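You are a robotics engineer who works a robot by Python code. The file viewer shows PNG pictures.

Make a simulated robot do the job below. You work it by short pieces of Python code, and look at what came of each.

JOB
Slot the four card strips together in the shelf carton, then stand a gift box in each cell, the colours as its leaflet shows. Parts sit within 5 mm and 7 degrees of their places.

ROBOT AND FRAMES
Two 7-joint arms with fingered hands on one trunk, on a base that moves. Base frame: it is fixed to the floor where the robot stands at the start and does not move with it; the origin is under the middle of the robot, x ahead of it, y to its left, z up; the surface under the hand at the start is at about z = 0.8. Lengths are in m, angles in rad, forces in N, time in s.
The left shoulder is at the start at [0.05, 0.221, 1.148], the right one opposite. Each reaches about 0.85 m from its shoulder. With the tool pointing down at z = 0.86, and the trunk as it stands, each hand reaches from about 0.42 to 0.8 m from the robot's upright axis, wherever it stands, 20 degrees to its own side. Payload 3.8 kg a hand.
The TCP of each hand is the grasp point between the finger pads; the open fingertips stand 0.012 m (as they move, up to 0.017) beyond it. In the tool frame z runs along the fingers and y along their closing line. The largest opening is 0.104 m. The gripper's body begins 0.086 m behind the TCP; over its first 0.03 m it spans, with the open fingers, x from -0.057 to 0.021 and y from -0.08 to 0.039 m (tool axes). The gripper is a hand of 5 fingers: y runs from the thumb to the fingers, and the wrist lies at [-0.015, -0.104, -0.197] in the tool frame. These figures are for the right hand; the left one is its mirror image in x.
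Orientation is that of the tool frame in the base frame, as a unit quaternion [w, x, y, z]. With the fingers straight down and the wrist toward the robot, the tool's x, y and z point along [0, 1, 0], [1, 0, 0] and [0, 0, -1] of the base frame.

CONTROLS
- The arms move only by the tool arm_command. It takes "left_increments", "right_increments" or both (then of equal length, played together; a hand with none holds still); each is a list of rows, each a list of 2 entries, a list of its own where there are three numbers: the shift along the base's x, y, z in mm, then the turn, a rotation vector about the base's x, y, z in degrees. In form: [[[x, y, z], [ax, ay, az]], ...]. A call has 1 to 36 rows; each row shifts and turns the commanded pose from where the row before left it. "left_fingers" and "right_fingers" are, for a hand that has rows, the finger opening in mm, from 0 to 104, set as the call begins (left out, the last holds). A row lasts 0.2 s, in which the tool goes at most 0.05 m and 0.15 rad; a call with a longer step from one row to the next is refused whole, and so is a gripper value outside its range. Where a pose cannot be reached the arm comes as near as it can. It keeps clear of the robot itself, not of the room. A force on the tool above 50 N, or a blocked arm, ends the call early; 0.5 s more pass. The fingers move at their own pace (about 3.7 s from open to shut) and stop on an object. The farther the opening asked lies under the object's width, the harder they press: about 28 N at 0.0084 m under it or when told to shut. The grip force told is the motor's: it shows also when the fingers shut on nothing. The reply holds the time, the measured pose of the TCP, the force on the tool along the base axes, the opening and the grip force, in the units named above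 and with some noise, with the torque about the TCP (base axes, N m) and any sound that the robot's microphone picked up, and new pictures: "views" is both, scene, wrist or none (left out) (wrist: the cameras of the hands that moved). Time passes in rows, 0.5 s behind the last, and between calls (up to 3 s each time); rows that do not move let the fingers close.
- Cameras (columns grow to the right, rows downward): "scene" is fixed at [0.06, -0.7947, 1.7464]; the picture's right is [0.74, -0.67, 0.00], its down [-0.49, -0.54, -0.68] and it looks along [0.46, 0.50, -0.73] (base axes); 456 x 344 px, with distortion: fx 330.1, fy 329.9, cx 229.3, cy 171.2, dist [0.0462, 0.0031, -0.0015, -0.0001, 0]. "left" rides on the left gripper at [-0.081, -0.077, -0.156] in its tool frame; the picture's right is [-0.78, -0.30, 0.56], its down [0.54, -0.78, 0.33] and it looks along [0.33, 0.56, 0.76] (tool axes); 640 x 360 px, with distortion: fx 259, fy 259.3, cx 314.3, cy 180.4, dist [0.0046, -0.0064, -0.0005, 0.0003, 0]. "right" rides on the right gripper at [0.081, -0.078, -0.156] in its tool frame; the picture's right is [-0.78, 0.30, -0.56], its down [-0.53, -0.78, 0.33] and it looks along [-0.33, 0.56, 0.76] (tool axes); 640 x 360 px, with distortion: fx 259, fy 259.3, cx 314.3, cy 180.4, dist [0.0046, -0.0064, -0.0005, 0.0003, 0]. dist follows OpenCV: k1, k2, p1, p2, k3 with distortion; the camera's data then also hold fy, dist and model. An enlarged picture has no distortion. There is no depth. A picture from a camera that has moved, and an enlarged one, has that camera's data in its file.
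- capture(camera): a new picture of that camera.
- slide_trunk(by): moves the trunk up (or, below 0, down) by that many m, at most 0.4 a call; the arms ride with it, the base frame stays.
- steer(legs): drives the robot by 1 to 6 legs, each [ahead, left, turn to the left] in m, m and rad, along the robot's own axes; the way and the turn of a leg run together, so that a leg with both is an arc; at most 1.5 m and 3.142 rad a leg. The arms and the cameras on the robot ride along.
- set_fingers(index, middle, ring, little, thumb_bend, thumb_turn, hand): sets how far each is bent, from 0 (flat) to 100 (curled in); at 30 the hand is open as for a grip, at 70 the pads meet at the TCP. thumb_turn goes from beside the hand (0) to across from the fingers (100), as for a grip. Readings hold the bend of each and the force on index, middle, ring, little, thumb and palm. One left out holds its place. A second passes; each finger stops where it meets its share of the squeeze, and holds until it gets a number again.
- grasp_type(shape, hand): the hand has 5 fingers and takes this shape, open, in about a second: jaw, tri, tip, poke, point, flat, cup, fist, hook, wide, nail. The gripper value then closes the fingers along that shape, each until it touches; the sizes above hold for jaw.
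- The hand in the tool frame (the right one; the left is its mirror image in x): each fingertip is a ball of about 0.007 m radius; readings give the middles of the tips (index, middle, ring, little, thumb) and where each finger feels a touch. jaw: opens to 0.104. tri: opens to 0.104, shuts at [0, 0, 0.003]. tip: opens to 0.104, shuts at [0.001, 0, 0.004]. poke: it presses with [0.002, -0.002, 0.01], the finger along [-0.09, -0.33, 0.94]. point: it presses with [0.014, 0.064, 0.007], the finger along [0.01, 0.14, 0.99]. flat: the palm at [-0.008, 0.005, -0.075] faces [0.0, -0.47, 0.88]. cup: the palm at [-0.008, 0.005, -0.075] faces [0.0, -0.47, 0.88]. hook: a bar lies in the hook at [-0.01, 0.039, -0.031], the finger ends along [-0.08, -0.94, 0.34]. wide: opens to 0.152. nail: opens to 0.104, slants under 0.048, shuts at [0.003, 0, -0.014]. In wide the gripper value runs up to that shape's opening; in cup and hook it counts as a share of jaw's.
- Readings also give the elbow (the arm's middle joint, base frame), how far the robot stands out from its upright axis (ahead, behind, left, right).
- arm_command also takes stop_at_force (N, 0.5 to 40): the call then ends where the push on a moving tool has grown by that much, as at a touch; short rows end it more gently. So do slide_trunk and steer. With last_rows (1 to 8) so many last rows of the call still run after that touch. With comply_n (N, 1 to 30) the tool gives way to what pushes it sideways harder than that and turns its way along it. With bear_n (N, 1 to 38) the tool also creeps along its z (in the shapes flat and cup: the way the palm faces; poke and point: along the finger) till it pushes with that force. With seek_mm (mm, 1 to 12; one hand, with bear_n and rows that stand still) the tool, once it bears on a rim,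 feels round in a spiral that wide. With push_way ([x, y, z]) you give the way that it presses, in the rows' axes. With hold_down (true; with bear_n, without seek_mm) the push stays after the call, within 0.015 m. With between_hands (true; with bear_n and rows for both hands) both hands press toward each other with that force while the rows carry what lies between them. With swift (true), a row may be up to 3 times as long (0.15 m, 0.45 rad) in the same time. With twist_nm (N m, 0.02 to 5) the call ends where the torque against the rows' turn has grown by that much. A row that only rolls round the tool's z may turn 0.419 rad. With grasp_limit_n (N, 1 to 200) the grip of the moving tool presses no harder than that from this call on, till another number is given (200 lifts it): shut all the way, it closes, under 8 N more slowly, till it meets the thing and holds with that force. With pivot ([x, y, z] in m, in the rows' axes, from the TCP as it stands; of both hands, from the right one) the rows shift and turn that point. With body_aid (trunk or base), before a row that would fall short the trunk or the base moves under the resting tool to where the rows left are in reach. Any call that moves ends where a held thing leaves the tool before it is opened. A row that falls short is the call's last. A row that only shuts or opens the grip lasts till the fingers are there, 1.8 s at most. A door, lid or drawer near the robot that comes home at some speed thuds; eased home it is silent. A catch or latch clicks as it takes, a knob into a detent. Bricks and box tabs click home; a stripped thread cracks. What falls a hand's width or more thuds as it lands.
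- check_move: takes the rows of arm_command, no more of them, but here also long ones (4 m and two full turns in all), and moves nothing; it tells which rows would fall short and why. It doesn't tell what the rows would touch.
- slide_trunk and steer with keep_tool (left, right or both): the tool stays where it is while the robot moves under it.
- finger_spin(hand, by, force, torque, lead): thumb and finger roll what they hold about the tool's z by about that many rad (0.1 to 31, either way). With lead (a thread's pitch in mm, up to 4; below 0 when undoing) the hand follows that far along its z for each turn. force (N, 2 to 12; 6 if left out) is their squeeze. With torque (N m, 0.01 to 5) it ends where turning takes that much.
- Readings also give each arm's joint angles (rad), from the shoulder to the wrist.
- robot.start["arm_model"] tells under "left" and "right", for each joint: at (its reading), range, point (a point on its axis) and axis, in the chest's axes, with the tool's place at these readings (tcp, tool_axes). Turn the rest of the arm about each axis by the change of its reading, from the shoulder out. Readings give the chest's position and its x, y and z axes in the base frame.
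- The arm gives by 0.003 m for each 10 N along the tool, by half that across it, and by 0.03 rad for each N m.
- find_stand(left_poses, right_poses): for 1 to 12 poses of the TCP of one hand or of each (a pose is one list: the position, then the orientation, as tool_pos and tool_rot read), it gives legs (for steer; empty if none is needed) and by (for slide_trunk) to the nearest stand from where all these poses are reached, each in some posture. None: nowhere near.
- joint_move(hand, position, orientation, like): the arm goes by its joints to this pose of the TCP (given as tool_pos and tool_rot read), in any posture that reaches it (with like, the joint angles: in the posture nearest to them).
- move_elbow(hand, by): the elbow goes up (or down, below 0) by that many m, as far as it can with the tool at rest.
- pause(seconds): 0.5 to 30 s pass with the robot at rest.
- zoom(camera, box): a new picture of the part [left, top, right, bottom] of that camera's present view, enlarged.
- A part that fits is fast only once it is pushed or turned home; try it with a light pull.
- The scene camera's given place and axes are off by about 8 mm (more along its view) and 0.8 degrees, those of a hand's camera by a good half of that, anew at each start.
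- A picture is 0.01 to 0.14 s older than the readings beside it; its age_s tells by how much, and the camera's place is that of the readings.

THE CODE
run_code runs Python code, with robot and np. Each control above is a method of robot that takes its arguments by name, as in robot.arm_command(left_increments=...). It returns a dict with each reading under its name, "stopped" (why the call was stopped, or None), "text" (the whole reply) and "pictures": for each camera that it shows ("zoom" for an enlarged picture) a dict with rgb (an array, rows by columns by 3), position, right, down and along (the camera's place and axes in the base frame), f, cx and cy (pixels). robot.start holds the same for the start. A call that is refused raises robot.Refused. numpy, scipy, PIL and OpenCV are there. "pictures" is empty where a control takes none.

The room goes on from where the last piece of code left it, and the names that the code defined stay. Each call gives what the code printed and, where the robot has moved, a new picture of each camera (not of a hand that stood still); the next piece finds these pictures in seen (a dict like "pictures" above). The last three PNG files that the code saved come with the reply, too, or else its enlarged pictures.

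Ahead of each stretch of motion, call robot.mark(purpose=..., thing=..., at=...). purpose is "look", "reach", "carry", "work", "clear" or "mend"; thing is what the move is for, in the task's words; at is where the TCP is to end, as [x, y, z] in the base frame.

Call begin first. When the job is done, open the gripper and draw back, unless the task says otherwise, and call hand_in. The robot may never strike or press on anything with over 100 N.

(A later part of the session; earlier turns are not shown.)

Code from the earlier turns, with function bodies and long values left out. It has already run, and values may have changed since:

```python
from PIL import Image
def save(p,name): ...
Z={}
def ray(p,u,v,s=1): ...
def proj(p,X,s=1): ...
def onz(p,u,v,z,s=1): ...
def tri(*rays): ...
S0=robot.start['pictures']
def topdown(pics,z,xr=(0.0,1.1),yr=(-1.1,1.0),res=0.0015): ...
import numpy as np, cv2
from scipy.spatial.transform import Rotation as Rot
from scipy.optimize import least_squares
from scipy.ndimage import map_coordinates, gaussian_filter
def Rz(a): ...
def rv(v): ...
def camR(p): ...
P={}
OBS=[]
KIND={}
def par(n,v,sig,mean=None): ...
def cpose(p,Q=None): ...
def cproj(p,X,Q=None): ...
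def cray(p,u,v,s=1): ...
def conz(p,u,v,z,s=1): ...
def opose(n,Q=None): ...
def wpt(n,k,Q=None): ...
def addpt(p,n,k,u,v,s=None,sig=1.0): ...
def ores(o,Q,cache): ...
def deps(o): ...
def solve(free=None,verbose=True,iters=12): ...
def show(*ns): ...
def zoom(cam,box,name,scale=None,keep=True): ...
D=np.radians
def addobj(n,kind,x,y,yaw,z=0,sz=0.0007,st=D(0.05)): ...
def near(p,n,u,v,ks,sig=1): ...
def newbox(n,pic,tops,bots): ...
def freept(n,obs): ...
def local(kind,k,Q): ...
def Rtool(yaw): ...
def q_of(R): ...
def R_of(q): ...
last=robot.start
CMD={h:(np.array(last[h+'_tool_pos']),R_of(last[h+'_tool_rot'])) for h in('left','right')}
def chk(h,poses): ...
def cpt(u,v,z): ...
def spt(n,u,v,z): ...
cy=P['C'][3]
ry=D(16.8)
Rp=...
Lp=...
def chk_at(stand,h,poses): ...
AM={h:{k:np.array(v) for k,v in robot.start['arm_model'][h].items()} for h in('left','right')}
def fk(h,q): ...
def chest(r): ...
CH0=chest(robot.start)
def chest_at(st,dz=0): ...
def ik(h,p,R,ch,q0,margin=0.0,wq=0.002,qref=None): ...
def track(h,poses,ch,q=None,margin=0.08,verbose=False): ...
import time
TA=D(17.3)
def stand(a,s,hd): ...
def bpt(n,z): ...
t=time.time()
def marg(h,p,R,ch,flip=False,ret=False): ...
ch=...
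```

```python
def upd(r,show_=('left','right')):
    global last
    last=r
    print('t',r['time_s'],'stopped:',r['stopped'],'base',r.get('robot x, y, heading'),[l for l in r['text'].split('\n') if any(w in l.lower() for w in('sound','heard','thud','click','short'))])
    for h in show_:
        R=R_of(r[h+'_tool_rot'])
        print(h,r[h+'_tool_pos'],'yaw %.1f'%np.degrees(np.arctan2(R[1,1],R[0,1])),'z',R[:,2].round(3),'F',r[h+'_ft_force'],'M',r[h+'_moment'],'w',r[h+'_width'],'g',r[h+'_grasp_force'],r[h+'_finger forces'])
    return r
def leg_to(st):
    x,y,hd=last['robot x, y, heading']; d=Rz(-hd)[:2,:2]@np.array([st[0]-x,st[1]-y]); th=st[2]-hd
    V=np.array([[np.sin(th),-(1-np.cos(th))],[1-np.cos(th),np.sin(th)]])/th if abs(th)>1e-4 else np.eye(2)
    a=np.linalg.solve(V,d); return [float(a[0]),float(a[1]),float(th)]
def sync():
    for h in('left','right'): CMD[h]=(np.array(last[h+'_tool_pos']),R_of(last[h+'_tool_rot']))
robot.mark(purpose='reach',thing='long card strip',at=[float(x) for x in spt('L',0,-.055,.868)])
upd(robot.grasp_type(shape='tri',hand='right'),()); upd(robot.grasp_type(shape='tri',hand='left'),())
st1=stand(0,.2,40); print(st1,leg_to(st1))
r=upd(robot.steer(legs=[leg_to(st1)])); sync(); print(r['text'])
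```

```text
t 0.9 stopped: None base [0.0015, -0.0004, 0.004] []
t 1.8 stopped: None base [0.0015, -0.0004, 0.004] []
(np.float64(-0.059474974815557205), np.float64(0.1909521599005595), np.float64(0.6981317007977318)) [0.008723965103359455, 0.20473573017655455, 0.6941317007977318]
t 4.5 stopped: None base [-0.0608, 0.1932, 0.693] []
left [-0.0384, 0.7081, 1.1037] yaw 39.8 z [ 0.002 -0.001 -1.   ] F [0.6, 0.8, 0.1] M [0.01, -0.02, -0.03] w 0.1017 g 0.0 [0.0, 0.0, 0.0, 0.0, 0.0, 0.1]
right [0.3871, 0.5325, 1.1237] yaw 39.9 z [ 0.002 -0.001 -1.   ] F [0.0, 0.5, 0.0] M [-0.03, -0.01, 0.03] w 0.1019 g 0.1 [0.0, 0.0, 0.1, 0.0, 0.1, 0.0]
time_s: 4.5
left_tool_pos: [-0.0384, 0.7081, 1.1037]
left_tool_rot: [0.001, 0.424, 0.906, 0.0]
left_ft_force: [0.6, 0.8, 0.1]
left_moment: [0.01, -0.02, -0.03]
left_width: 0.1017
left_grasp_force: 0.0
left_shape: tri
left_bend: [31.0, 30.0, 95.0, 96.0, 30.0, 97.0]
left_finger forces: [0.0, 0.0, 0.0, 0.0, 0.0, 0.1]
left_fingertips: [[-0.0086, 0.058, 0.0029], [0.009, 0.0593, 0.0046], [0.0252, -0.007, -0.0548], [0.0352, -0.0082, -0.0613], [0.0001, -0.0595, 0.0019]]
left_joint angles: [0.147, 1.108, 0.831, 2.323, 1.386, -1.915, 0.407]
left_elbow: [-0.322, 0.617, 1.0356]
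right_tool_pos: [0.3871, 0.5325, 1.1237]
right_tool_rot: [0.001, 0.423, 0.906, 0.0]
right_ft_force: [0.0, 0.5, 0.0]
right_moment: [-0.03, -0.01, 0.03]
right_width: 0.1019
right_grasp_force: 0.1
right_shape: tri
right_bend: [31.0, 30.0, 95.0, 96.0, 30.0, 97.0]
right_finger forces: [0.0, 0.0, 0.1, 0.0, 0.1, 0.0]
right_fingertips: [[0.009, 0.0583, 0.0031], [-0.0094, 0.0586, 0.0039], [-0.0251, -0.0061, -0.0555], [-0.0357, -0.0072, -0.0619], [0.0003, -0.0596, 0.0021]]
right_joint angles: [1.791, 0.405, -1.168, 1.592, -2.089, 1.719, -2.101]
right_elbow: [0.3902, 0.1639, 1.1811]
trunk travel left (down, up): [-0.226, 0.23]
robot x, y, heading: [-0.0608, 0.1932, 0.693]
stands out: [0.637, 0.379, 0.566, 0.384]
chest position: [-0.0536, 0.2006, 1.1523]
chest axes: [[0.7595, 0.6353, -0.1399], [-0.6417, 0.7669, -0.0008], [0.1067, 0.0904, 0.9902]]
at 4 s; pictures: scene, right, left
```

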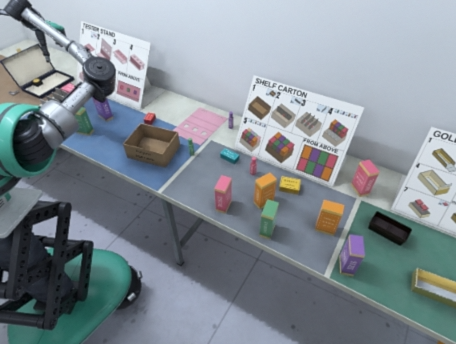

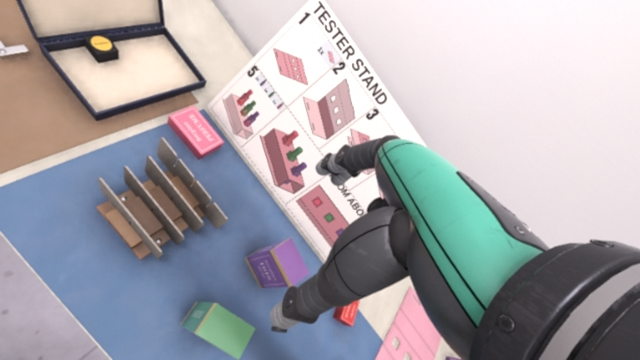

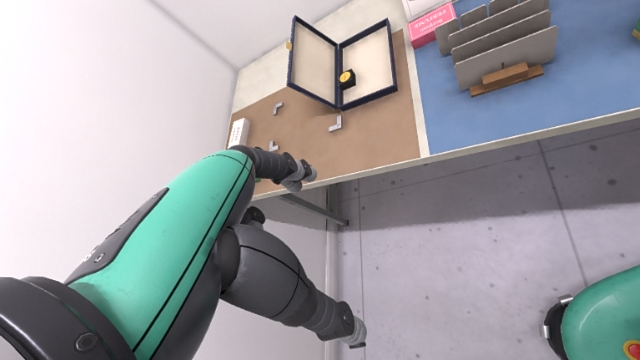

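```python
lib2=r'''
def outline(kind):
    if kind=='long':
        o=[('bot',1),('sb',1),('st',1),('top',1)]
        for j in(1,0,-1): o+=[('mouth',1,j),('neck',1,j),('root',1,j),('root',-1,j),('neck',-1,j),('mouth',-1,j)]
        return o+[('top',-1),('st',-1),('sb',-1),('bot',-1)]
    return [('bot',1),('sb',1),('st',1),('top',1),('top',-1),('st',-1),('sb',-1),('bot',-1),('mouth',-1,0),('neck',-1,0),('root',-1,0),('root',1,0),('neck',1,0),('mouth',1,0)]
def edges(kind):
    ring=[(1,1),(1,-1),(-1,-1),(-1,1)]; E=[]
    if kind in('box','carton'):
        for ex in ([()] if kind=='box' else [(0,),(1,)]):
            for i in range(4):
                a,b=ring[i],ring[(i+1)%4]
                E+=[(a+(1,)+ex,b+(1,)+ex),(a+(0,)+ex,b+(0,)+ex),(a+(0,)+ex,a+(1,)+ex)]
        return E
    o=outline(kind)
    return [((f,)+o[i],(f,)+o[(i+1)%len(o)]) for f in(1,-1) for i in range(len(o))]
def cuboids(n):
    k=KIND[n]; e=0.00008
    if k=='box': a,b,h=P['box']; L=[([-a/2,-b/2,0],[a/2,b/2,h])]
    elif k=='carton':
        W,Ln,H,t,fl=P['carton']; w,l=W/2,Ln/2
        L=[([-w,-l,0],[-w+t,l,H]),([w-t,-l,0],[w,l,H]),([-w,-l,0],[w,-l+t,H]),([-w,l-t,0],[w,l,H]),([-w,-l,0],[w,l,fl])]
    else:
        s=P['strip']; l=(s[0] if k=='long' else s[1])/2; L=[([-s[3]/2,-l,s[12]],[s[3]/2,l,s[2]-s[5]]),([-s[3]/2,-l+s[4],0],[s[3]/2,l-s[4],s[2]])]
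    return [(np.array(a)+e,np.array(b)-e) for a,b in L]
def hidden(X,o,names):
    hid=np.zeros(len(X),bool)
    for n in names:
        t,R=opose(n); A=(X-t)@R; d=(o-t)@R-A; d[np.abs(d)<1e-9]=1e-9
        for lo,hi in cuboids(n):
            t1=(lo-A)/d; t2=(hi-A)/d; tn=np.minimum(t1,t2).max(1); tf=np.maximum(t1,t2).min(1)
            hid|=(tf>np.maximum(tn,0))&(tn<1)
    return hid
def samples(p,n,occ,step=2.5,zmin=None):
    o,_=cpose(p); h,w=p['rgb'].shape[:2]; out=[]; t,R=opose(n); ol=(o-t)@R
    for k,k2 in edges(KIND[n]):
        A,B=wpt(n,k),wpt(n,k2)
        if KIND[n] in('long','cross') and k[0]*ol[0]<0:
            la,lb=local(KIND[n],k,P),local(KIND[n],k2,P); dd=lb-la; nn=np.array([0,dd[2],-dd[1]])
            if nn@(ol-la)<=0 or 'root' in(k[1],k2[1]): continue
        a,b=cproj(p,A),cproj(p,B); Lp=np.linalg.norm(b-a)
        if Lp<9: continue
        s=np.linspace(2.5/Lp,1-2.5/Lp,int(np.clip(Lp/step,7,600)))[:,None]; X=A+(B-A)*s; uv=cproj(p,X)
        m=(uv[:,0]>3)&(uv[:,0]<w-4)&(uv[:,1]>3)&(uv[:,1]<h-4)&~hidden(X,o,set(occ)|{n})
        if zmin is not None: m&=X[:,2]>zmin
        if m.sum()>=6: d=(b-a)/Lp; out.append((k,k2,uv[m],np.array([-d[1],d[0]])))
    return out
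def grads(p):
    if 'gx' not in p:
        im=np.asarray(p['rgb']).astype(np.float32)
        p['gx']=gaussian_filter(im,(.9,.9,0),order=(0,1,0)); p['gy']=gaussian_filter(im,(.9,.9,0),order=(1,0,0))
    return p['gx'],p['gy']
def resp(p,uv,nn):
    gx,gy=grads(p); u=np.ascontiguousarray(uv[...,0],np.float32); v=np.ascontiguousarray(uv[...,1],np.float32)
    g=cv2.remap(gx,u,v,cv2.INTER_CUBIC)*nn[...,0:1]+cv2.remap(gy,u,v,cv2.INTER_CUBIC)*nn[...,1:2]
    return np.linalg.norm(g,axis=-1)
def measure(p,n,occ=(),search=20,win=2.5,sig=0.6,zmin=None,thr=2.5):
    global OBS
    OBS[:]=[o for o in OBS if not(o['p'] is p and o['n']==n and 'k2' in o)]
    S=samples(p,n,occ,zmin=zmin)
    if not S: return 0
    U=np.concatenate([s[2] for s in S]); N=np.concatenate([np.tile(s[3],(len(s[2]),1)) for s in S]); c=U.mean(0); sc=np.abs(U-c).max(); x=np.zeros(6)
    warp=lambda U,x: U+x[:2]+((U-c)/sc)@x[2:].reshape(2,2).T
    if search>0:
        st=max(1,len(U)//350); g=np.arange(-search,search+.1,1.0); sh=np.stack(np.meshgrid(g,g),-1).reshape(-1,1,2)
        r=resp(p,U[None,::st]+sh,N[None,::st]); x[:2]=sh[np.argmax((r/(r+8)).mean(1)),0]
        rng=np.random.default_rng(0)
        for sg in(3,2,1.5,1,1,.6,.4):
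            cand=x+rng.normal(size=(150,6))*sg*np.array([.5,.5,1,1,1,1]); cand[0]=x
            r=resp(p,np.stack([warp(U[::st],xx) for xx in cand]),N[None,::st]); x=cand[np.argmax((r/(r+8)).mean(1))]
    cnt=0; off=np.arange(-win,win+.01,.125)
    for k,k2,uv,nn in S:
        uv=warp(uv,x); r=resp(p,uv[:,None]+off[None,:,None]*nn,nn[None,None]); j=r.argmax(1)
        ok=(j>0)&(j<len(off)-1)&(r.max(1)>thr)
        if ok.sum()<5: continue
        d=np.array([nn[1],-nn[0]]); pts=(uv+off[j][:,None]*nn)[ok]; a=pts@d; b=pts@nn; best=None; rng=np.random.default_rng(1)
        for _ in range(60):
            i1,i2=rng.choice(len(a),2,replace=False)
            if abs(a[i1]-a[i2])<2: continue
            inl=np.abs(b[i1]+(a-a[i1])*(b[i2]-b[i1])/(a[i2]-a[i1])-b)<0.5
            if best is None or inl.sum()>best.sum(): best=inl
        if best is None or best.sum()<max(5,min(0.4*len(uv),18)): continue
        co=np.polyfit(a[best],b[best],1); aa=np.percentile(a[best],[8,92])
        OBS.append(dict(p=p,n=n,k=k,k2=k2,uv=aa[:,None]*d+np.polyval(co,aa)[:,None]*nn,sig=sig*(1+6/best.sum()))); cnt+=1
    return cnt
def overlay(p,names,fn,occ=(),s=None):
    s=s or p['s']; im=cv2.resize(np.asarray(p['rgb']).astype(np.uint8),None,fx=s,fy=s,interpolation=cv2.INTER_CUBIC)
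    T=lambda q: tuple(int(round(c*16)) for c in (q+.5)*s-.5)
    for n in names:
        for k,k2,uv,nn in samples(p,n,list(occ)+list(names),step=5):
            for q in uv: cv2.circle(im,T(q),10,(255,0,0),-1,cv2.LINE_AA,4)
    for o in OBS:
        if o['p'] is p and 'k2' in o and o['n'] in names:
            for q in o['uv']: cv2.circle(im,T(q),40,(0,255,0) if o.get('e',0)<3 else (255,255,0),1,cv2.LINE_AA,4)
    Image.fromarray(im).save(fn+'.png')
NS=[0]
def newshot():
    NS[0]+=1; n='shot%d'%NS[0]; par(n,np.zeros(6),[.0005]*3+[.001]*3); return n
def zoom_on(cam,X,name,shot=None,pad=1.15,keep=False):
    full=robot.capture(camera=cam)['pictures'][cam]; uv=proj(full,np.array(X)); h,w=full['rgb'].shape[:2]
    lo=np.clip(uv.min(0)-4,0,[w,h]); hi=np.clip(uv.max(0)+4,0,[w,h]); c=(lo+hi)/2
    k=min(max(((hi-lo)/[w,h]).max()*pad,1/6.5),1); half=np.array([w,h])*k/2; c=np.clip(c,half,[w,h]-half)
    p=zoom(cam,list(c-half)+list(c+half),name,keep=keep)
    if shot: p['shot']=shot
    return p
def corners(*ns): return np.array([wpt(n,k) for n in ns for k,_ in edges(KIND[n])])
'''
open('lib2.py','w').write(lib2); exec(lib2)
sl,sr=newshot(),newshot()
for k in('c2','s2','s3','s5','s6'): Z[k]['shot']=sl
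for k in('c3','r1','r2'): Z[k]['shot']=sr
sl,sr=newshot(),newshot(); ST=['L','X3','X2','X1']
a=zoom_on('right',corners(*ST),'t1',sr); b=zoom_on('left',corners(*ST),'t2',sl); c=zoom_on('scene',corners('C'),'t3'); d=zoom_on('right',corners('GL','VL'),'t4',sr)
overlay(a,ST,'a'); overlay(b,ST,'b'); overlay(c,['C'],'c')
```

```text
at 4 s; pictures: a.png, b.png, c.png
```

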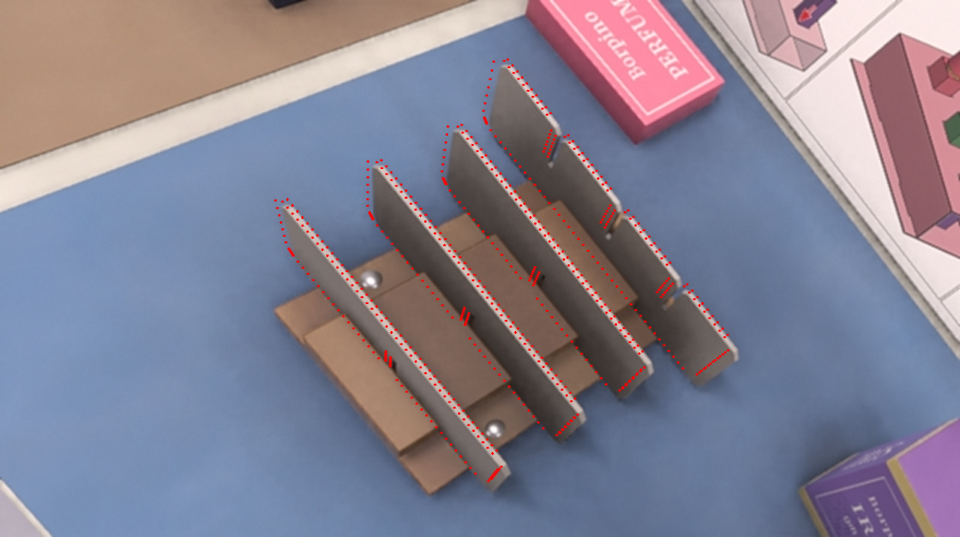

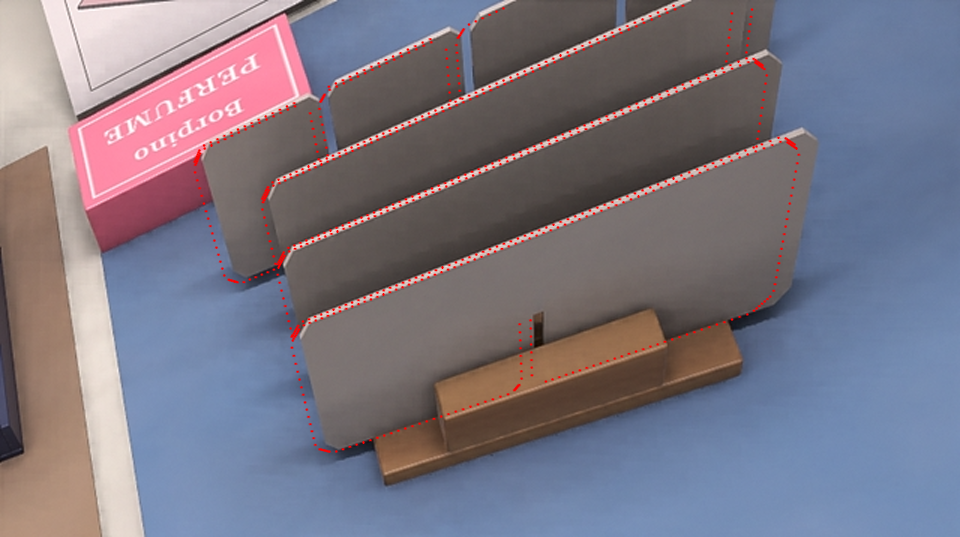

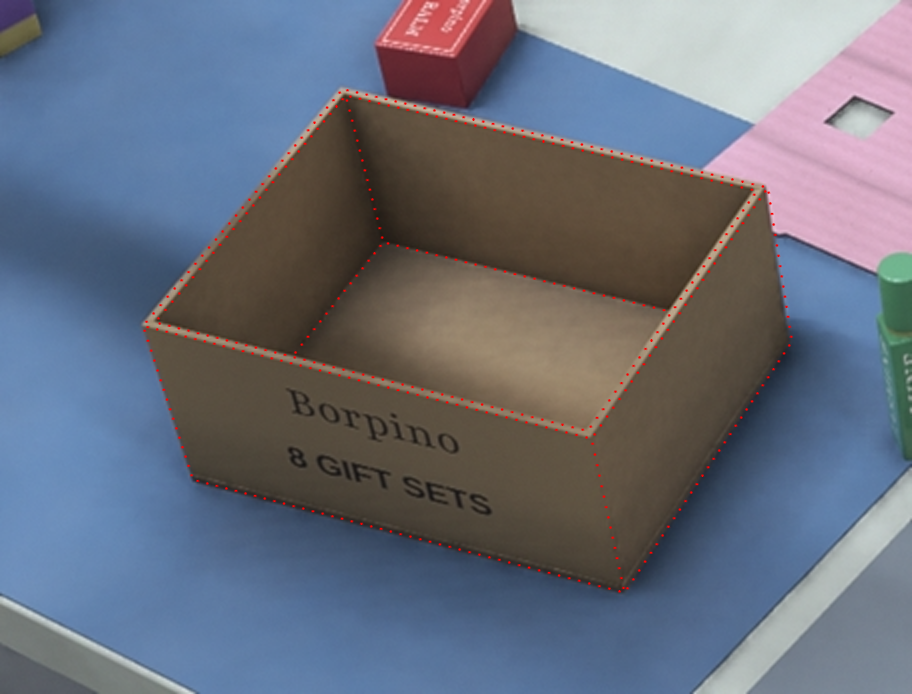

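```python
for pic,n,k,u,v in [('t2','X1',(-1,'top',1),309,323),('t2','X1',(-1,'top',-1),805,133),('t2','X1',(-1,'st',-1),818,143),('t2','X1',(-1,'bot',1),338,450),('t2','X1',(-1,'root',0,0),538,313),('t2','X2',(-1,'top',-1),769,56),('t2','L',(-1,'top',1),207,145),
   ('t1','X1',(1,'top',1),289,203),('t1','X2',(1,'top',1),380,163),('t1','X3',(1,'top',1),461,127),('t1','L',(1,'top',1),509,64),('t1','L',(1,'st',-1),739,357),('t1','X3',(1,'st',-1),653,372),('t1','X1',(1,'st',-1),511,472)]:
    addpt(Z[pic],n,k,u,v,sig=1.5)
measure(Z['t4'],'GL');measure(Z['t4'],'VL')
solve()
BX=['GL','VL','P1','O1','GR','O2','VR','P2']; ALL=ST+BX+['C']
views={'c1':['C'],'c2':['C'],'c3':['C'],'t3':['C'],'s1':ST+['GL'],'s4':['GL','VL'],'s3':['GL','VL'],'s5':ST,'t1':ST,'t2':ST,'t4':['GL','VL'],'b1':['P1','O1','GR'],'b2':['O2','VR'],'b3':['P2'],'r1':['P1','O1','GR']}
t=time.time()
for rep in range(2):
    for k,ns in views.items():
        for n in ns: measure(Z[k],n,ALL,search=0,win=2.0 if n in ST else 2.5)
    for o in OBS:
        if 'k2' not in o and KIND[o['n']]!='pt': o['sig']=2.0
    solve()
print(time.time()-t)
show('cam_scene','cam_left','cam_right','f_scene','f_left','f_right','tz','box','carton','strip','C',*ST,'GL','VL','shot1','shot2','shot3','shot4')
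overlay(Z['t1'],ST,'a'); overlay(Z['t2'],ST,'b'); overlay(Z['t4'],['GL','VL'],'c')
```

```text
n 183 median 0.54 bad []
n 492 median 0.43 bad [('c2', 'C', (1, 1, 1, 0), 7.0), ('t3', 'C', (1, 1, 1, 0), 5.8), ('t3', 'C', (-1, 1, 1, 0), 6.5), ('s1', 'X2', (-1, 'top', 1), 5.3)]
n 488 median 0.39 bad []
5.878412246704102
cam_scene [ 2.4  1.4 10.9] [-0.02 -0.37  0.21] +- [3.5 3.1 4.9] [0.06 0.13 0.13]
cam_left [ 0.4 -5.4  1.5] [-0.01 -0.61  0.22] +- [2.4 2.2 3.3] [0.12 0.1  0.14]
cam_right [-1.   1.  -2.6] [ 0.41 -0.53  0.1 ] +- [2.6 2.7 3.5] [0.13 0.09 0.15]
f_scene [0.54] +- [2.75]
f_left [1.84] +- [2.31]
f_right [-4.07] +- [2.81]
tz [800.57] +- [4.11]
box [ 61.12  36.41 121.45] +- [0.27 0.17 0.53]
carton [136.01 170.82  75.03   2.83   3.67] +- [0.59 0.73 0.42 0.1  0.34]
strip [163.56 128.84  69.94   2.11   3.56   6.1   41.86   2.57  35.37   3.07   4.03   3.88   5.95] +- [0.73 0.57 0.44 0.06 0.18 0.32 0.22 0.15 0.4  0.34 0.79 0.49 0.63]
C [498.4 151.1  -0.2] [28.46  0.01  0.  ] +- [3.2 2.5 0.4] [0.19 0.04 0.04]
L [391.3 664.4   7.3] [16.8  -0.02 -0.05] +- [3.5 3.3 0.7] [0.2  0.08 0.19]
X3 [360.9 655.1   7.4] [16.78 -0.02 -0.07] +- [3.4 3.2 0.7] [0.2  0.09 0.16]
X2 [330.4 645.9   7.3] [16.76 -0.   -0.05] +- [3.3 3.1 0.6] [0.2  0.09 0.17]
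X1 [300.  636.6   7.4] [16.76 -0.03 -0.05] +- [3.2 3.  0.6] [0.2  0.09 0.15]
GL [348.6 455.6   0.4] [-58.79  -0.    -0.01] +- [3.  2.6 0.4] [0.23 0.04 0.04]
VL [465.4 490.1  -0. ] [95.52 -0.01 -0.01] +- [3.5 2.9 0.4] [0.27 0.05 0.05]
shot1 [-0.2  0.  -0.2] [-0.   -0.01 -0.02] +- [0.5 0.5 0.5] [0.05 0.05 0.05]
shot2 [ 0.2  0.  -0. ] [ 0.    0.01 -0.03] +- [0.5 0.5 0.4] [0.05 0.05 0.05]
shot3 [ 0.2 -0.1  0.2] [0.   0.   0.03] +- [0.5 0.5 0.5] [0.05 0.05 0.05]
shot4 [-0.2 -0.  -0. ] [ 0.   -0.02  0.04] +- [0.5 0.5 0.4] [0.05 0.05 0.05]
at 4 s; pictures: a.png, b.png, c.png
```

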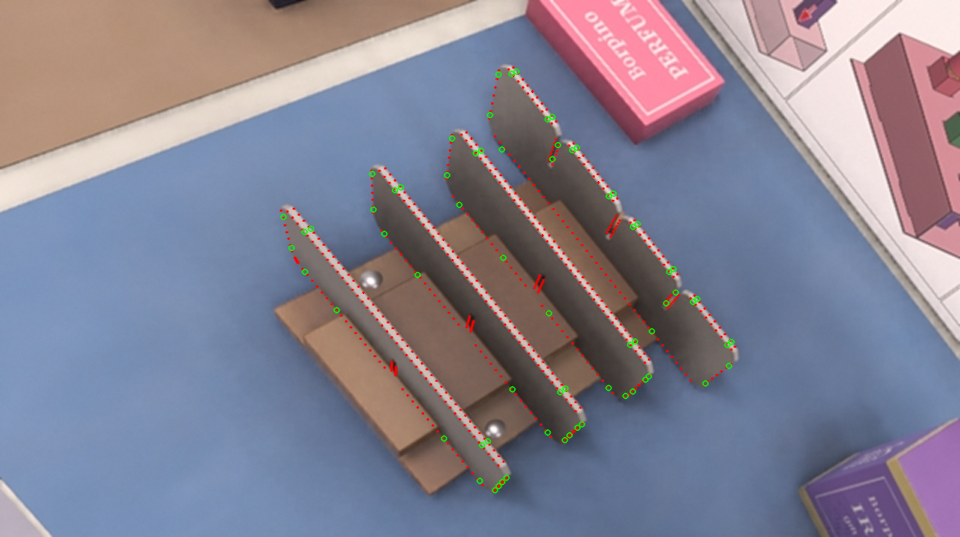

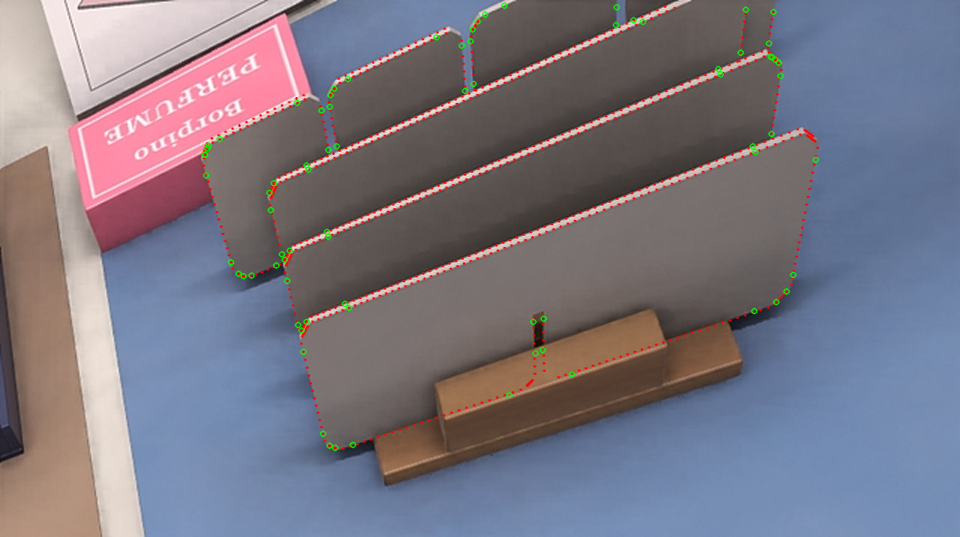

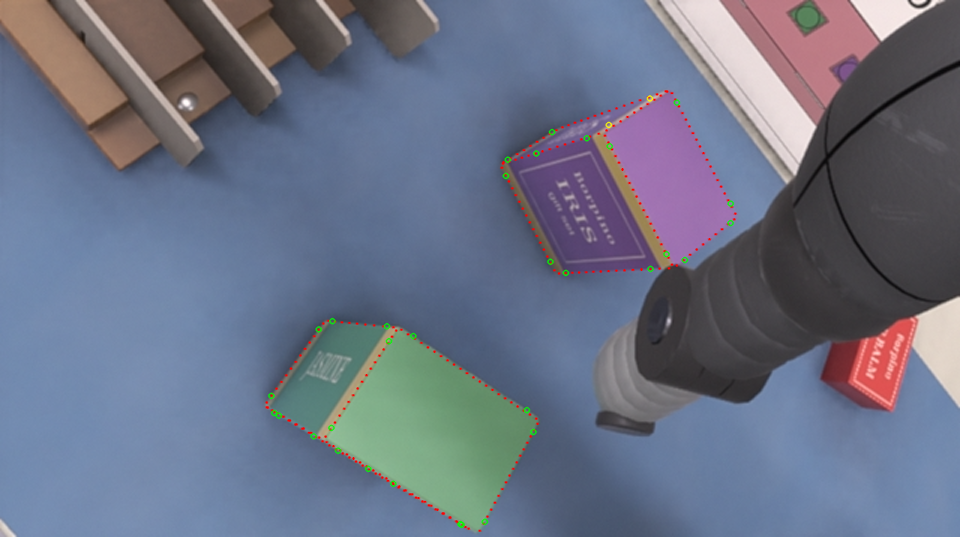

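```python
from scipy.ndimage import gaussian_filter1d
def dense(h,wps,blend=0.025):
    p0,R0=CMD[h]; K=[np.r_[p0,0,0,0]]+[np.r_[p,Rot.from_matrix(R@R0.T).as_rotvec()] for p,R in wps]; K=np.array(K)
    ln=lambda A: np.maximum(np.linalg.norm(np.diff(A[:,:3],axis=0),axis=1),np.linalg.norm(np.diff(A[:,3:],axis=0),axis=1)/3)+1e-9
    s=np.r_[0,np.cumsum(ln(K))]; ss=np.linspace(0,s[-1],400); A=np.stack([np.interp(ss,s,K[:,i]) for i in range(6)],1)
    if len(wps)>1 and blend>0:
        B=np.vstack([2*A[0]-A[:0:-1],A,2*A[-1]-A[-2::-1]]); A=gaussian_filter1d(B,min(blend/2/s[-1]*400,80),axis=0)[399:799]
    return A,np.r_[0,np.cumsum(ln(A))]
def plan(paths,step=0.04,n=None,blend=0.025):
    DD={h:dense(h,w,blend) for h,w in paths.items()}; Lm=max(s[-1] for _,s in DD.values())
    def prof(n): w=np.minimum(np.minimum(np.arange(1,n+1),np.arange(n,0,-1))/2.5,1); return w/w.sum()
    m=n or 1
    while prof(m).max()*Lm>step: m+=1
    f=np.r_[0,np.cumsum(prof(m))]; out={}
    for h,(A,s) in DD.items():
        B=np.stack([np.interp(f*s[-1],s,A[:,i]) for i in range(6)],1)
        out[h+'_increments']=[[[float(x) for x in (B[i+1,:3]-B[i,:3])*1000],[float(x) for x in np.degrees(Rot.from_matrix(rv(B[i+1,3:])@rv(B[i,3:]).T).as_rotvec())]] for i in range(m)]
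    return out
MOUNT={'left':[],'right':[]}
def note_mount(r,pics):
    for h in('left','right'):
        if h in pics:
            R=R_of(r[h+'_tool_rot']); MOUNT[h].append(np.r_[R.T@(pics[h]['position']-r[h+'_tool_pos']),Rot.from_matrix(R.T@camR(pics[h])).as_rotvec()])
def go(left=None,right=None,step=0.04,n=None,blend=0.025,check=True,**kw):
    paths={h:w for h,w in(('left',left),('right',right)) if w}; rows=plan(paths,step,n,blend)
    if check:
        t=robot.check_move(**rows)['text']
        if 'every row is in reach' not in t: print('NOT MOVED:',t); raise RuntimeError('reach')
    r=robot.arm_command(**rows,**kw); upd(r,list(paths))
    for h,w in paths.items():
        CMD[h]=(np.array(w[-1][0],float),w[-1][1]) if r['stopped'] is None else (np.array(r[h+'_tool_pos']),R_of(r[h+'_tool_rot']))
    note_mount(r,{h:robot.capture(camera=h)['pictures'][h] for h in('left','right')})
    return r
def mark(purpose,thing,at): robot.mark(purpose=purpose,thing=thing,at=[round(float(x),4) for x in at])
note_mount(robot.start,S0); note_mount(last,{h:robot.capture(camera=h)['pictures'][h] for h in('left','right')})
mark('reach','long card strip',spt('L',0,-.058,.87))
r=go(right=[(spt('L',0,-.058,.99),Rtool(ry)),(spt('L',0,-.058,.915),Rtool(ry))],left=[(spt('X1',-.07,.15,.99),Rtool(ry))],n=14,left_fingers=16,right_fingers=16)
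print(r['right_fingertips'],r['left_fingertips'],r['right_joint angles'],r['left_joint angles'],r['chest position']); print(np.array(MOUNT['left']),np.array(MOUNT['right']))
```

```text
t 8.2 stopped: None base [-0.0607, 0.193, 0.693] []
left [0.1895, 0.7611, 0.9881] yaw 16.7 z [-0.004  0.001 -1.   ] F [0.1, 0.9, -0.2] M [0.0, 0.01, 0.0] w 0.0159 g 0.1 [0.1, 0.0, 0.1, 0.1, 0.1, 0.1]
right [0.4096, 0.6073, 0.9148] yaw 17.0 z [ 0.001  0.002 -1.   ] F [0.2, -0.5, 0.7] M [-0.06, 0.02, 0.0] w 0.0154 g 0.0 [0.0, 0.0, 0.1, 0.0, 0.1, 0.0]
[[0.0086, 0.015, 0.0039], [-0.0088, 0.0141, 0.0044], [-0.0252, -0.0067, -0.0559], [-0.0357, -0.0072, -0.0619], [0.0001, -0.0162, 0.0026]] [[-0.008, 0.015, 0.0043], [0.0097, 0.0154, 0.0044], [0.0252, -0.007, -0.0548], [0.0352, -0.0082, -0.0613], [-0.0001, -0.0165, 0.0027]] [1.545, 0.127, -1.442, 1.208, -2.409, 1.539, -1.677] [-0.527, 2.142, 0.545, 1.798, 1.868, -0.653, 0.157] [-0.0531, 0.1979, 1.1548]
[[-0.0807 -0.0767 -0.1545 -0.6775 -0.6702 -2.5049]
 [-0.0804 -0.0777 -0.1541 -0.6738 -0.6705 -2.5081]
 [-0.0822 -0.0767 -0.1556 -0.675  -0.6702 -2.5084]] [[ 0.0827 -0.0783 -0.1551 -0.6726  0.6724  2.5045]
 [ 0.0815 -0.078  -0.1562 -0.6746  0.6694  2.5052]
 [ 0.0819 -0.0797 -0.1561 -0.6735  0.6733  2.508 ]]
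at 8 s; pictures: scene, right, left
```

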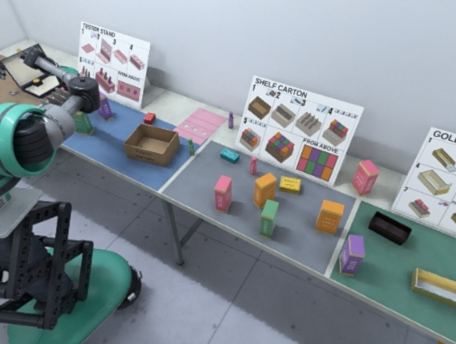

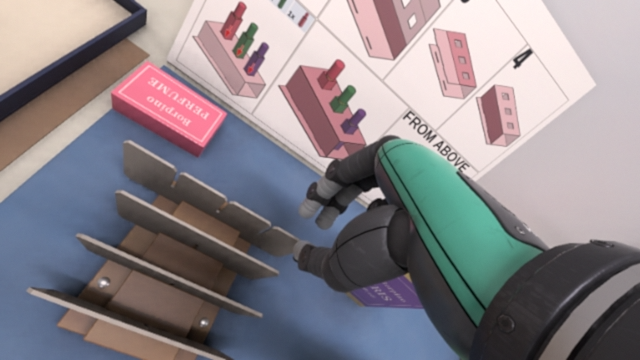

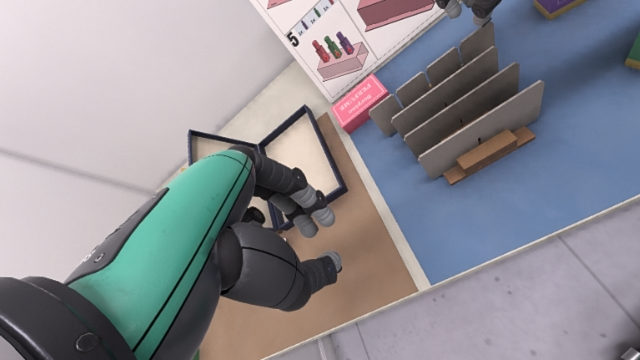

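```python
def tool_from_cam(h,p=None):
    p=p or robot.capture(camera=h)['pictures'][h]; m=np.mean(MOUNT[h],0); R=camR(p)@rv(m[3:]).T; return p['position']-R@m[:3],R
def tips(h,r=None):
    r=r or last; t,R=tool_from_cam(h); return t+np.array(r[h+'_fingertips'])[[0,1,4]]@R.T
def draw_tips(p,X,fn,rad=0.007,s=None):
    s=s or p['s']; im=cv2.resize(np.asarray(p['rgb']).astype(np.uint8),None,fx=s,fy=s,interpolation=cv2.INTER_CUBIC); o,_=cpose(p)
    for x in X:
        d=(x-o)/np.linalg.norm(x-o); e1=np.cross(d,[0.3,0.2,1]); e1/=np.linalg.norm(e1); e2=np.cross(d,e1); a=np.linspace(0,6.283,28)[:,None]
        for q in list(cproj(p,x+rad*(np.cos(a)*e1+np.sin(a)*e2)))+[cproj(p,x)]: cv2.circle(im,tuple(int(round(c*16)) for c in (q+.5)*s-.5),14,(255,0,0),-1,cv2.LINE_AA,4)
    Image.fromarray(im).save(fn+'.png')
sl,sr=newshot(),newshot()
a=zoom_on('right',corners('L','X3'),'u1',sr); b=zoom_on('left',corners(*ST),'u2',sl); c=zoom_on('right',corners('X2','X1'),'u3',sr)
for p,ns in((a,['L','X3']),(b,ST),(c,['X1','X2'])):
    for n in ns: print(measure(p,n,ALL,search=10),end=' ')
solve()
for p,ns in((a,['L','X3']),(b,ST),(c,['X1','X2'])):
    for n in ns: measure(p,n,ALL,search=0)
solve(); show('cam_left','cam_right','tz','strip','L','X1',sl,sr)
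TR,TL=tips('right'),tips('left')
pad=lambda X,e=0.012: np.concatenate([X+e*d for d in np.vstack([np.eye(3),-np.eye(3)])])
draw_tips(zoom_on('right',pad(TR),'f1',sr),TR,'a'); draw_tips(zoom_on('left',pad(TR),'f2',sl),TR,'b'); draw_tips(zoom_on('left',pad(TL),'f3',sl),TL,'c')
```

```text
24 10 15 4 6 9 11 11 n 578 median 0.37 bad []
n 577 median 0.38 bad []
cam_left [-0.2 -6.7  3.7] [-0.   -0.56  0.28] +- [2.  1.5 2.7] [0.08 0.08 0.08]
cam_right [-0.  -0.6 -0.3] [ 0.4  -0.48  0.15] +- [2.1 1.6 2.7] [0.09 0.07 0.08]
tz [797.38] +- [3.26]
strip [164.16 129.33  70.04   2.12   3.57   6.08  41.83   2.4   35.36   3.18   4.35   3.85   5.88] +- [0.32 0.24 0.29 0.04 0.17 0.29 0.12 0.12 0.36 0.31 0.64 0.46 0.6 ]
L [394.7 666.3   7.2] [16.73 -0.01  0.09] +- [1.5 1.5 0.6] [0.1  0.08 0.16]
X1 [302.9 638.4   7.4] [16.69 -0.04  0.07] +- [1.4 1.4 0.6] [0.1  0.08 0.1 ]
shot5 [-0.2  0.3 -0.3] [-0.02  0.01  0.02] +- [0.4 0.4 0.4] [0.05 0.05 0.05]
shot6 [ 0.2 -0.2 -0.1] [ 0.04  0.02 -0.01] +- [0.5 0.4 0.4] [0.05 0.05 0.05]
at 8 s; pictures: a.png, b.png, c.png
```

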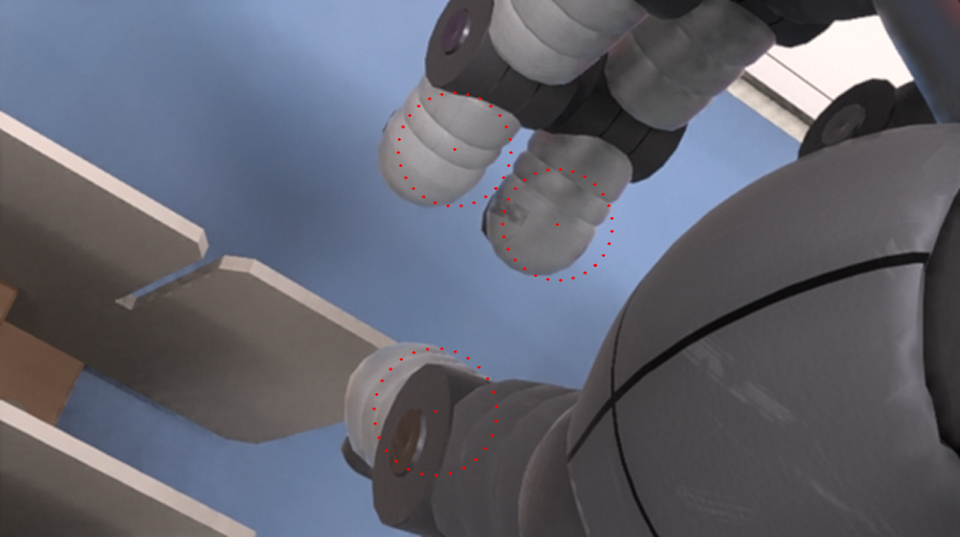

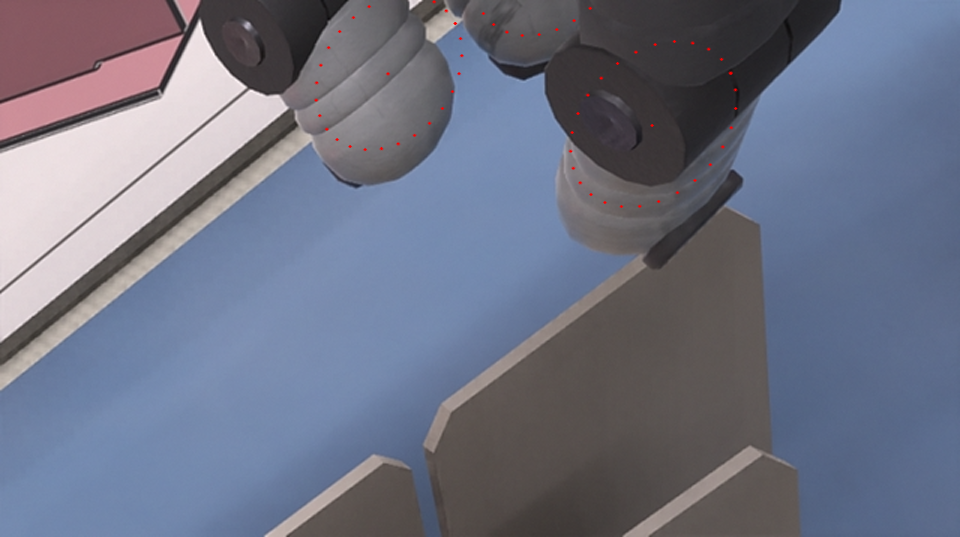

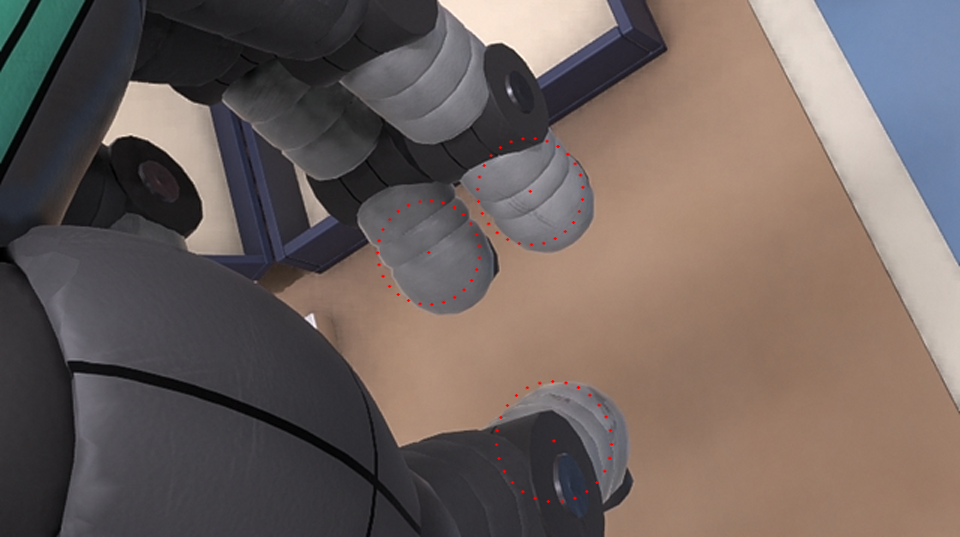

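```python
def knownpt(n,X,obs,sig=0.0008):
    KIND[n]='pt'; par(n,[X[0],X[1],X[2],0,0,0],[sig,sig,sig*1.5,1,1,1]); ABS.add(n)
    for pic,u,v in obs: addpt(Z[pic],n,0,u,v,sig=2)
ABS=set()
def opose(n,Q=None):
    Q=P if Q is None else Q; q=Q[n]
    return np.array([q[0],q[1],q[2]+(0 if n in ABS else Q['tz'][0])]), Rz(q[3])@rv([q[4],q[5],0])
knownpt('ri',TR[0],[('f1',435,150),('f2',382,110)]);knownpt('rm',TR[1],[('f1',539,221)]);knownpt('rt',TR[2],[('f1',409,407),('f2',641,172)])
knownpt('li',TL[0],[('f3',540,198)]);knownpt('lm',TL[1],[('f3',442,262)]);knownpt('lt',TL[2],[('f3',570,442)])
solve(); show('cam_left','cam_right','f_left','f_right','tz','strip','carton','box','C',*ST,sl,sr)
for n,X in zip(['ri','rm','rt','li','lm','lt'],list(TR)+list(TL)): print(n,((P[n][:3]-X)*1000).round(1))
def rel(n,X): o,R=opose(n); return ((np.asarray(X)-o)@R*1000).round(1)
print(rel('L',[P[n][:3] for n in('ri','rm','rt')]),rel('L',tool_from_cam('right')[0]),rel('L',CMD['right'][0]))
overlay(Z['u1'],['L','X3'],'a',ALL); overlay(Z['u2'],ST,'b')
```

```text
n 585 median 0.38 bad []
cam_left [-1.9 -8.  -0. ] [ 0.01 -0.55  0.3 ] +- [0.6 0.6 1.1] [0.07 0.07 0.06]
cam_right [ 2.5 -1.2 -3.6] [ 0.38 -0.48  0.17] +- [0.7 0.6 1. ] [0.08 0.07 0.06]
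f_left [2.71] +- [2.07]
f_right [-2.98] +- [2.18]
tz [801.84] +- [1.02]
strip [164.03 129.24  69.99   2.12   3.58   6.08  41.79   2.4   35.34   3.17   4.35   3.84   5.87] +- [0.28 0.19 0.28 0.04 0.17 0.29 0.11 0.12 0.36 0.31 0.64 0.46 0.6 ]
carton [136.51 171.41  75.29   2.85   3.67] +- [0.24 0.27 0.31 0.1  0.34]
box [ 61.34  36.54 121.9 ] +- [0.12 0.1  0.24]
C [501.  150.   -0.2] [28.37  0.01  0.01] +- [0.7 0.6 0.4] [0.07 0.04 0.04]
L [394.3 665.3   7.3] [16.7  -0.01  0.08] +- [0.6 0.4 0.6] [0.08 0.08 0.16]
X3 [363.9 656.    7.4] [16.69 -0.01 -0.09] +- [0.6 0.4 0.6] [0.08 0.09 0.12]
X2 [333.3 646.8   7.4] [16.67 -0.01 -0.07] +- [0.5 0.4 0.6] [0.08 0.09 0.11]
X1 [302.6 637.5   7.4] [16.65 -0.04  0.08] +- [0.5 0.4 0.6] [0.07 0.08 0.1 ]
shot5 [-0.2  0.2 -0.4] [-0.01  0.02  0.02] +- [0.4 0.4 0.4] [0.05 0.05 0.05]
shot6 [ 0.4 -0.2 -0.1] [ 0.04  0.03 -0.01] +- [0.4 0.4 0.4] [0.05 0.05 0.05]
ri [0.1 0.  0. ]
rm [ 0.3 -0.   0.5]
rt [-0.   0.2 -0.7]
li [-0.   0.1  0.1]
lm [-0.4  0.1 -0.2]
lt [ 0.1 -0.3 -0.4]
[[ 11.9 -51.5 102.2]
 [ 11.3 -69.  102.1]
 [-19.3 -59.8 102.6]] [ -3.2 -60.1 106. ] [ -3.2 -58.1 105.9]
at 8 s; pictures: a.png, b.png
```

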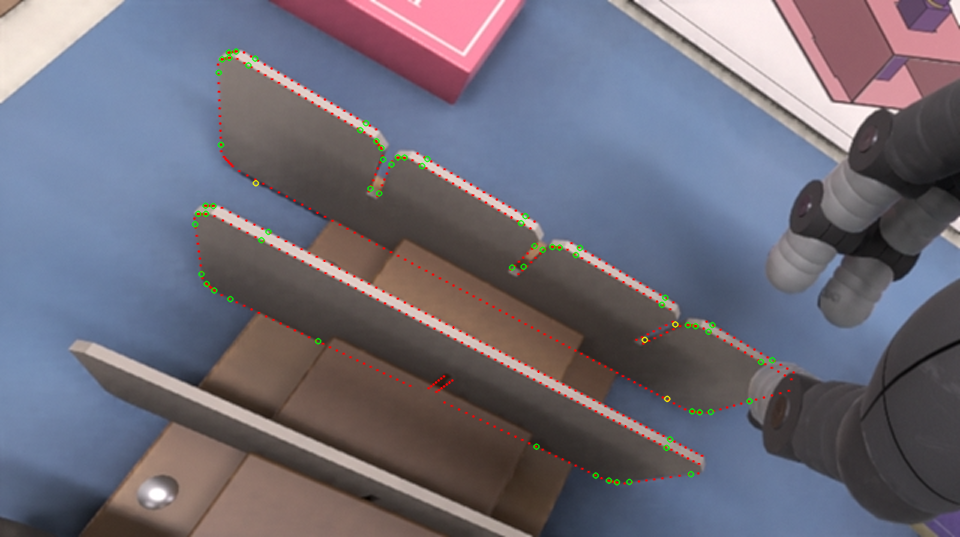

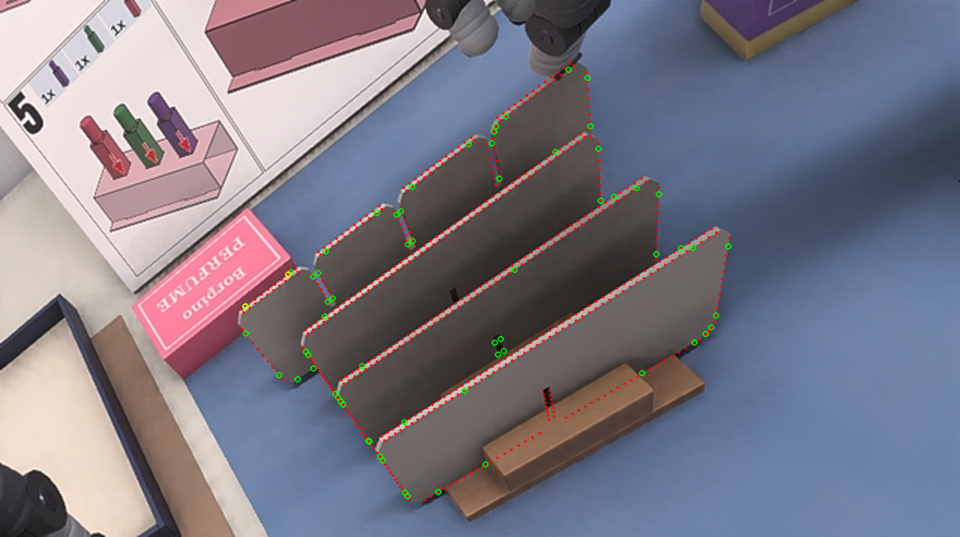

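```python
ry=D(16.7); tgt=spt('L',0.0005,-.058,.8715)
mark('reach','long card strip',tgt)
r=go(right=[(tgt+[0,0,.025],Rtool(ry)),(tgt,Rtool(ry))],n=5,right_fingers=12,blend=0.01)
print(rel('L',tips('right')),rel('L',tool_from_cam('right')[0]))
TR=tips('right'); draw_tips(zoom_on('right',pad(TR,.02),'f'),TR,'a'); draw_tips(zoom_on('left',pad(TR,.02),'f'),TR,'b')
```

```text
t 9.7 stopped: None base [-0.0607, 0.193, 0.693] []
right [0.4116, 0.6077, 0.8712] yaw 16.5 z [ 0.002  0.003 -1.   ] F [-0.7, 0.3, 0.0] M [0.0, 0.03, 0.03] w 0.0124 g 0.0 [0.0, 0.1, 0.0, 0.0, 0.0, 0.1]
[[ 14.6 -52.1  58.9]
 [ 14.3 -69.1  57.8]
 [-13.1 -60.6  59.4]] [  1.1 -60.2  62.2]
at 10 s; pictures: scene, right, a.png, b.png
```

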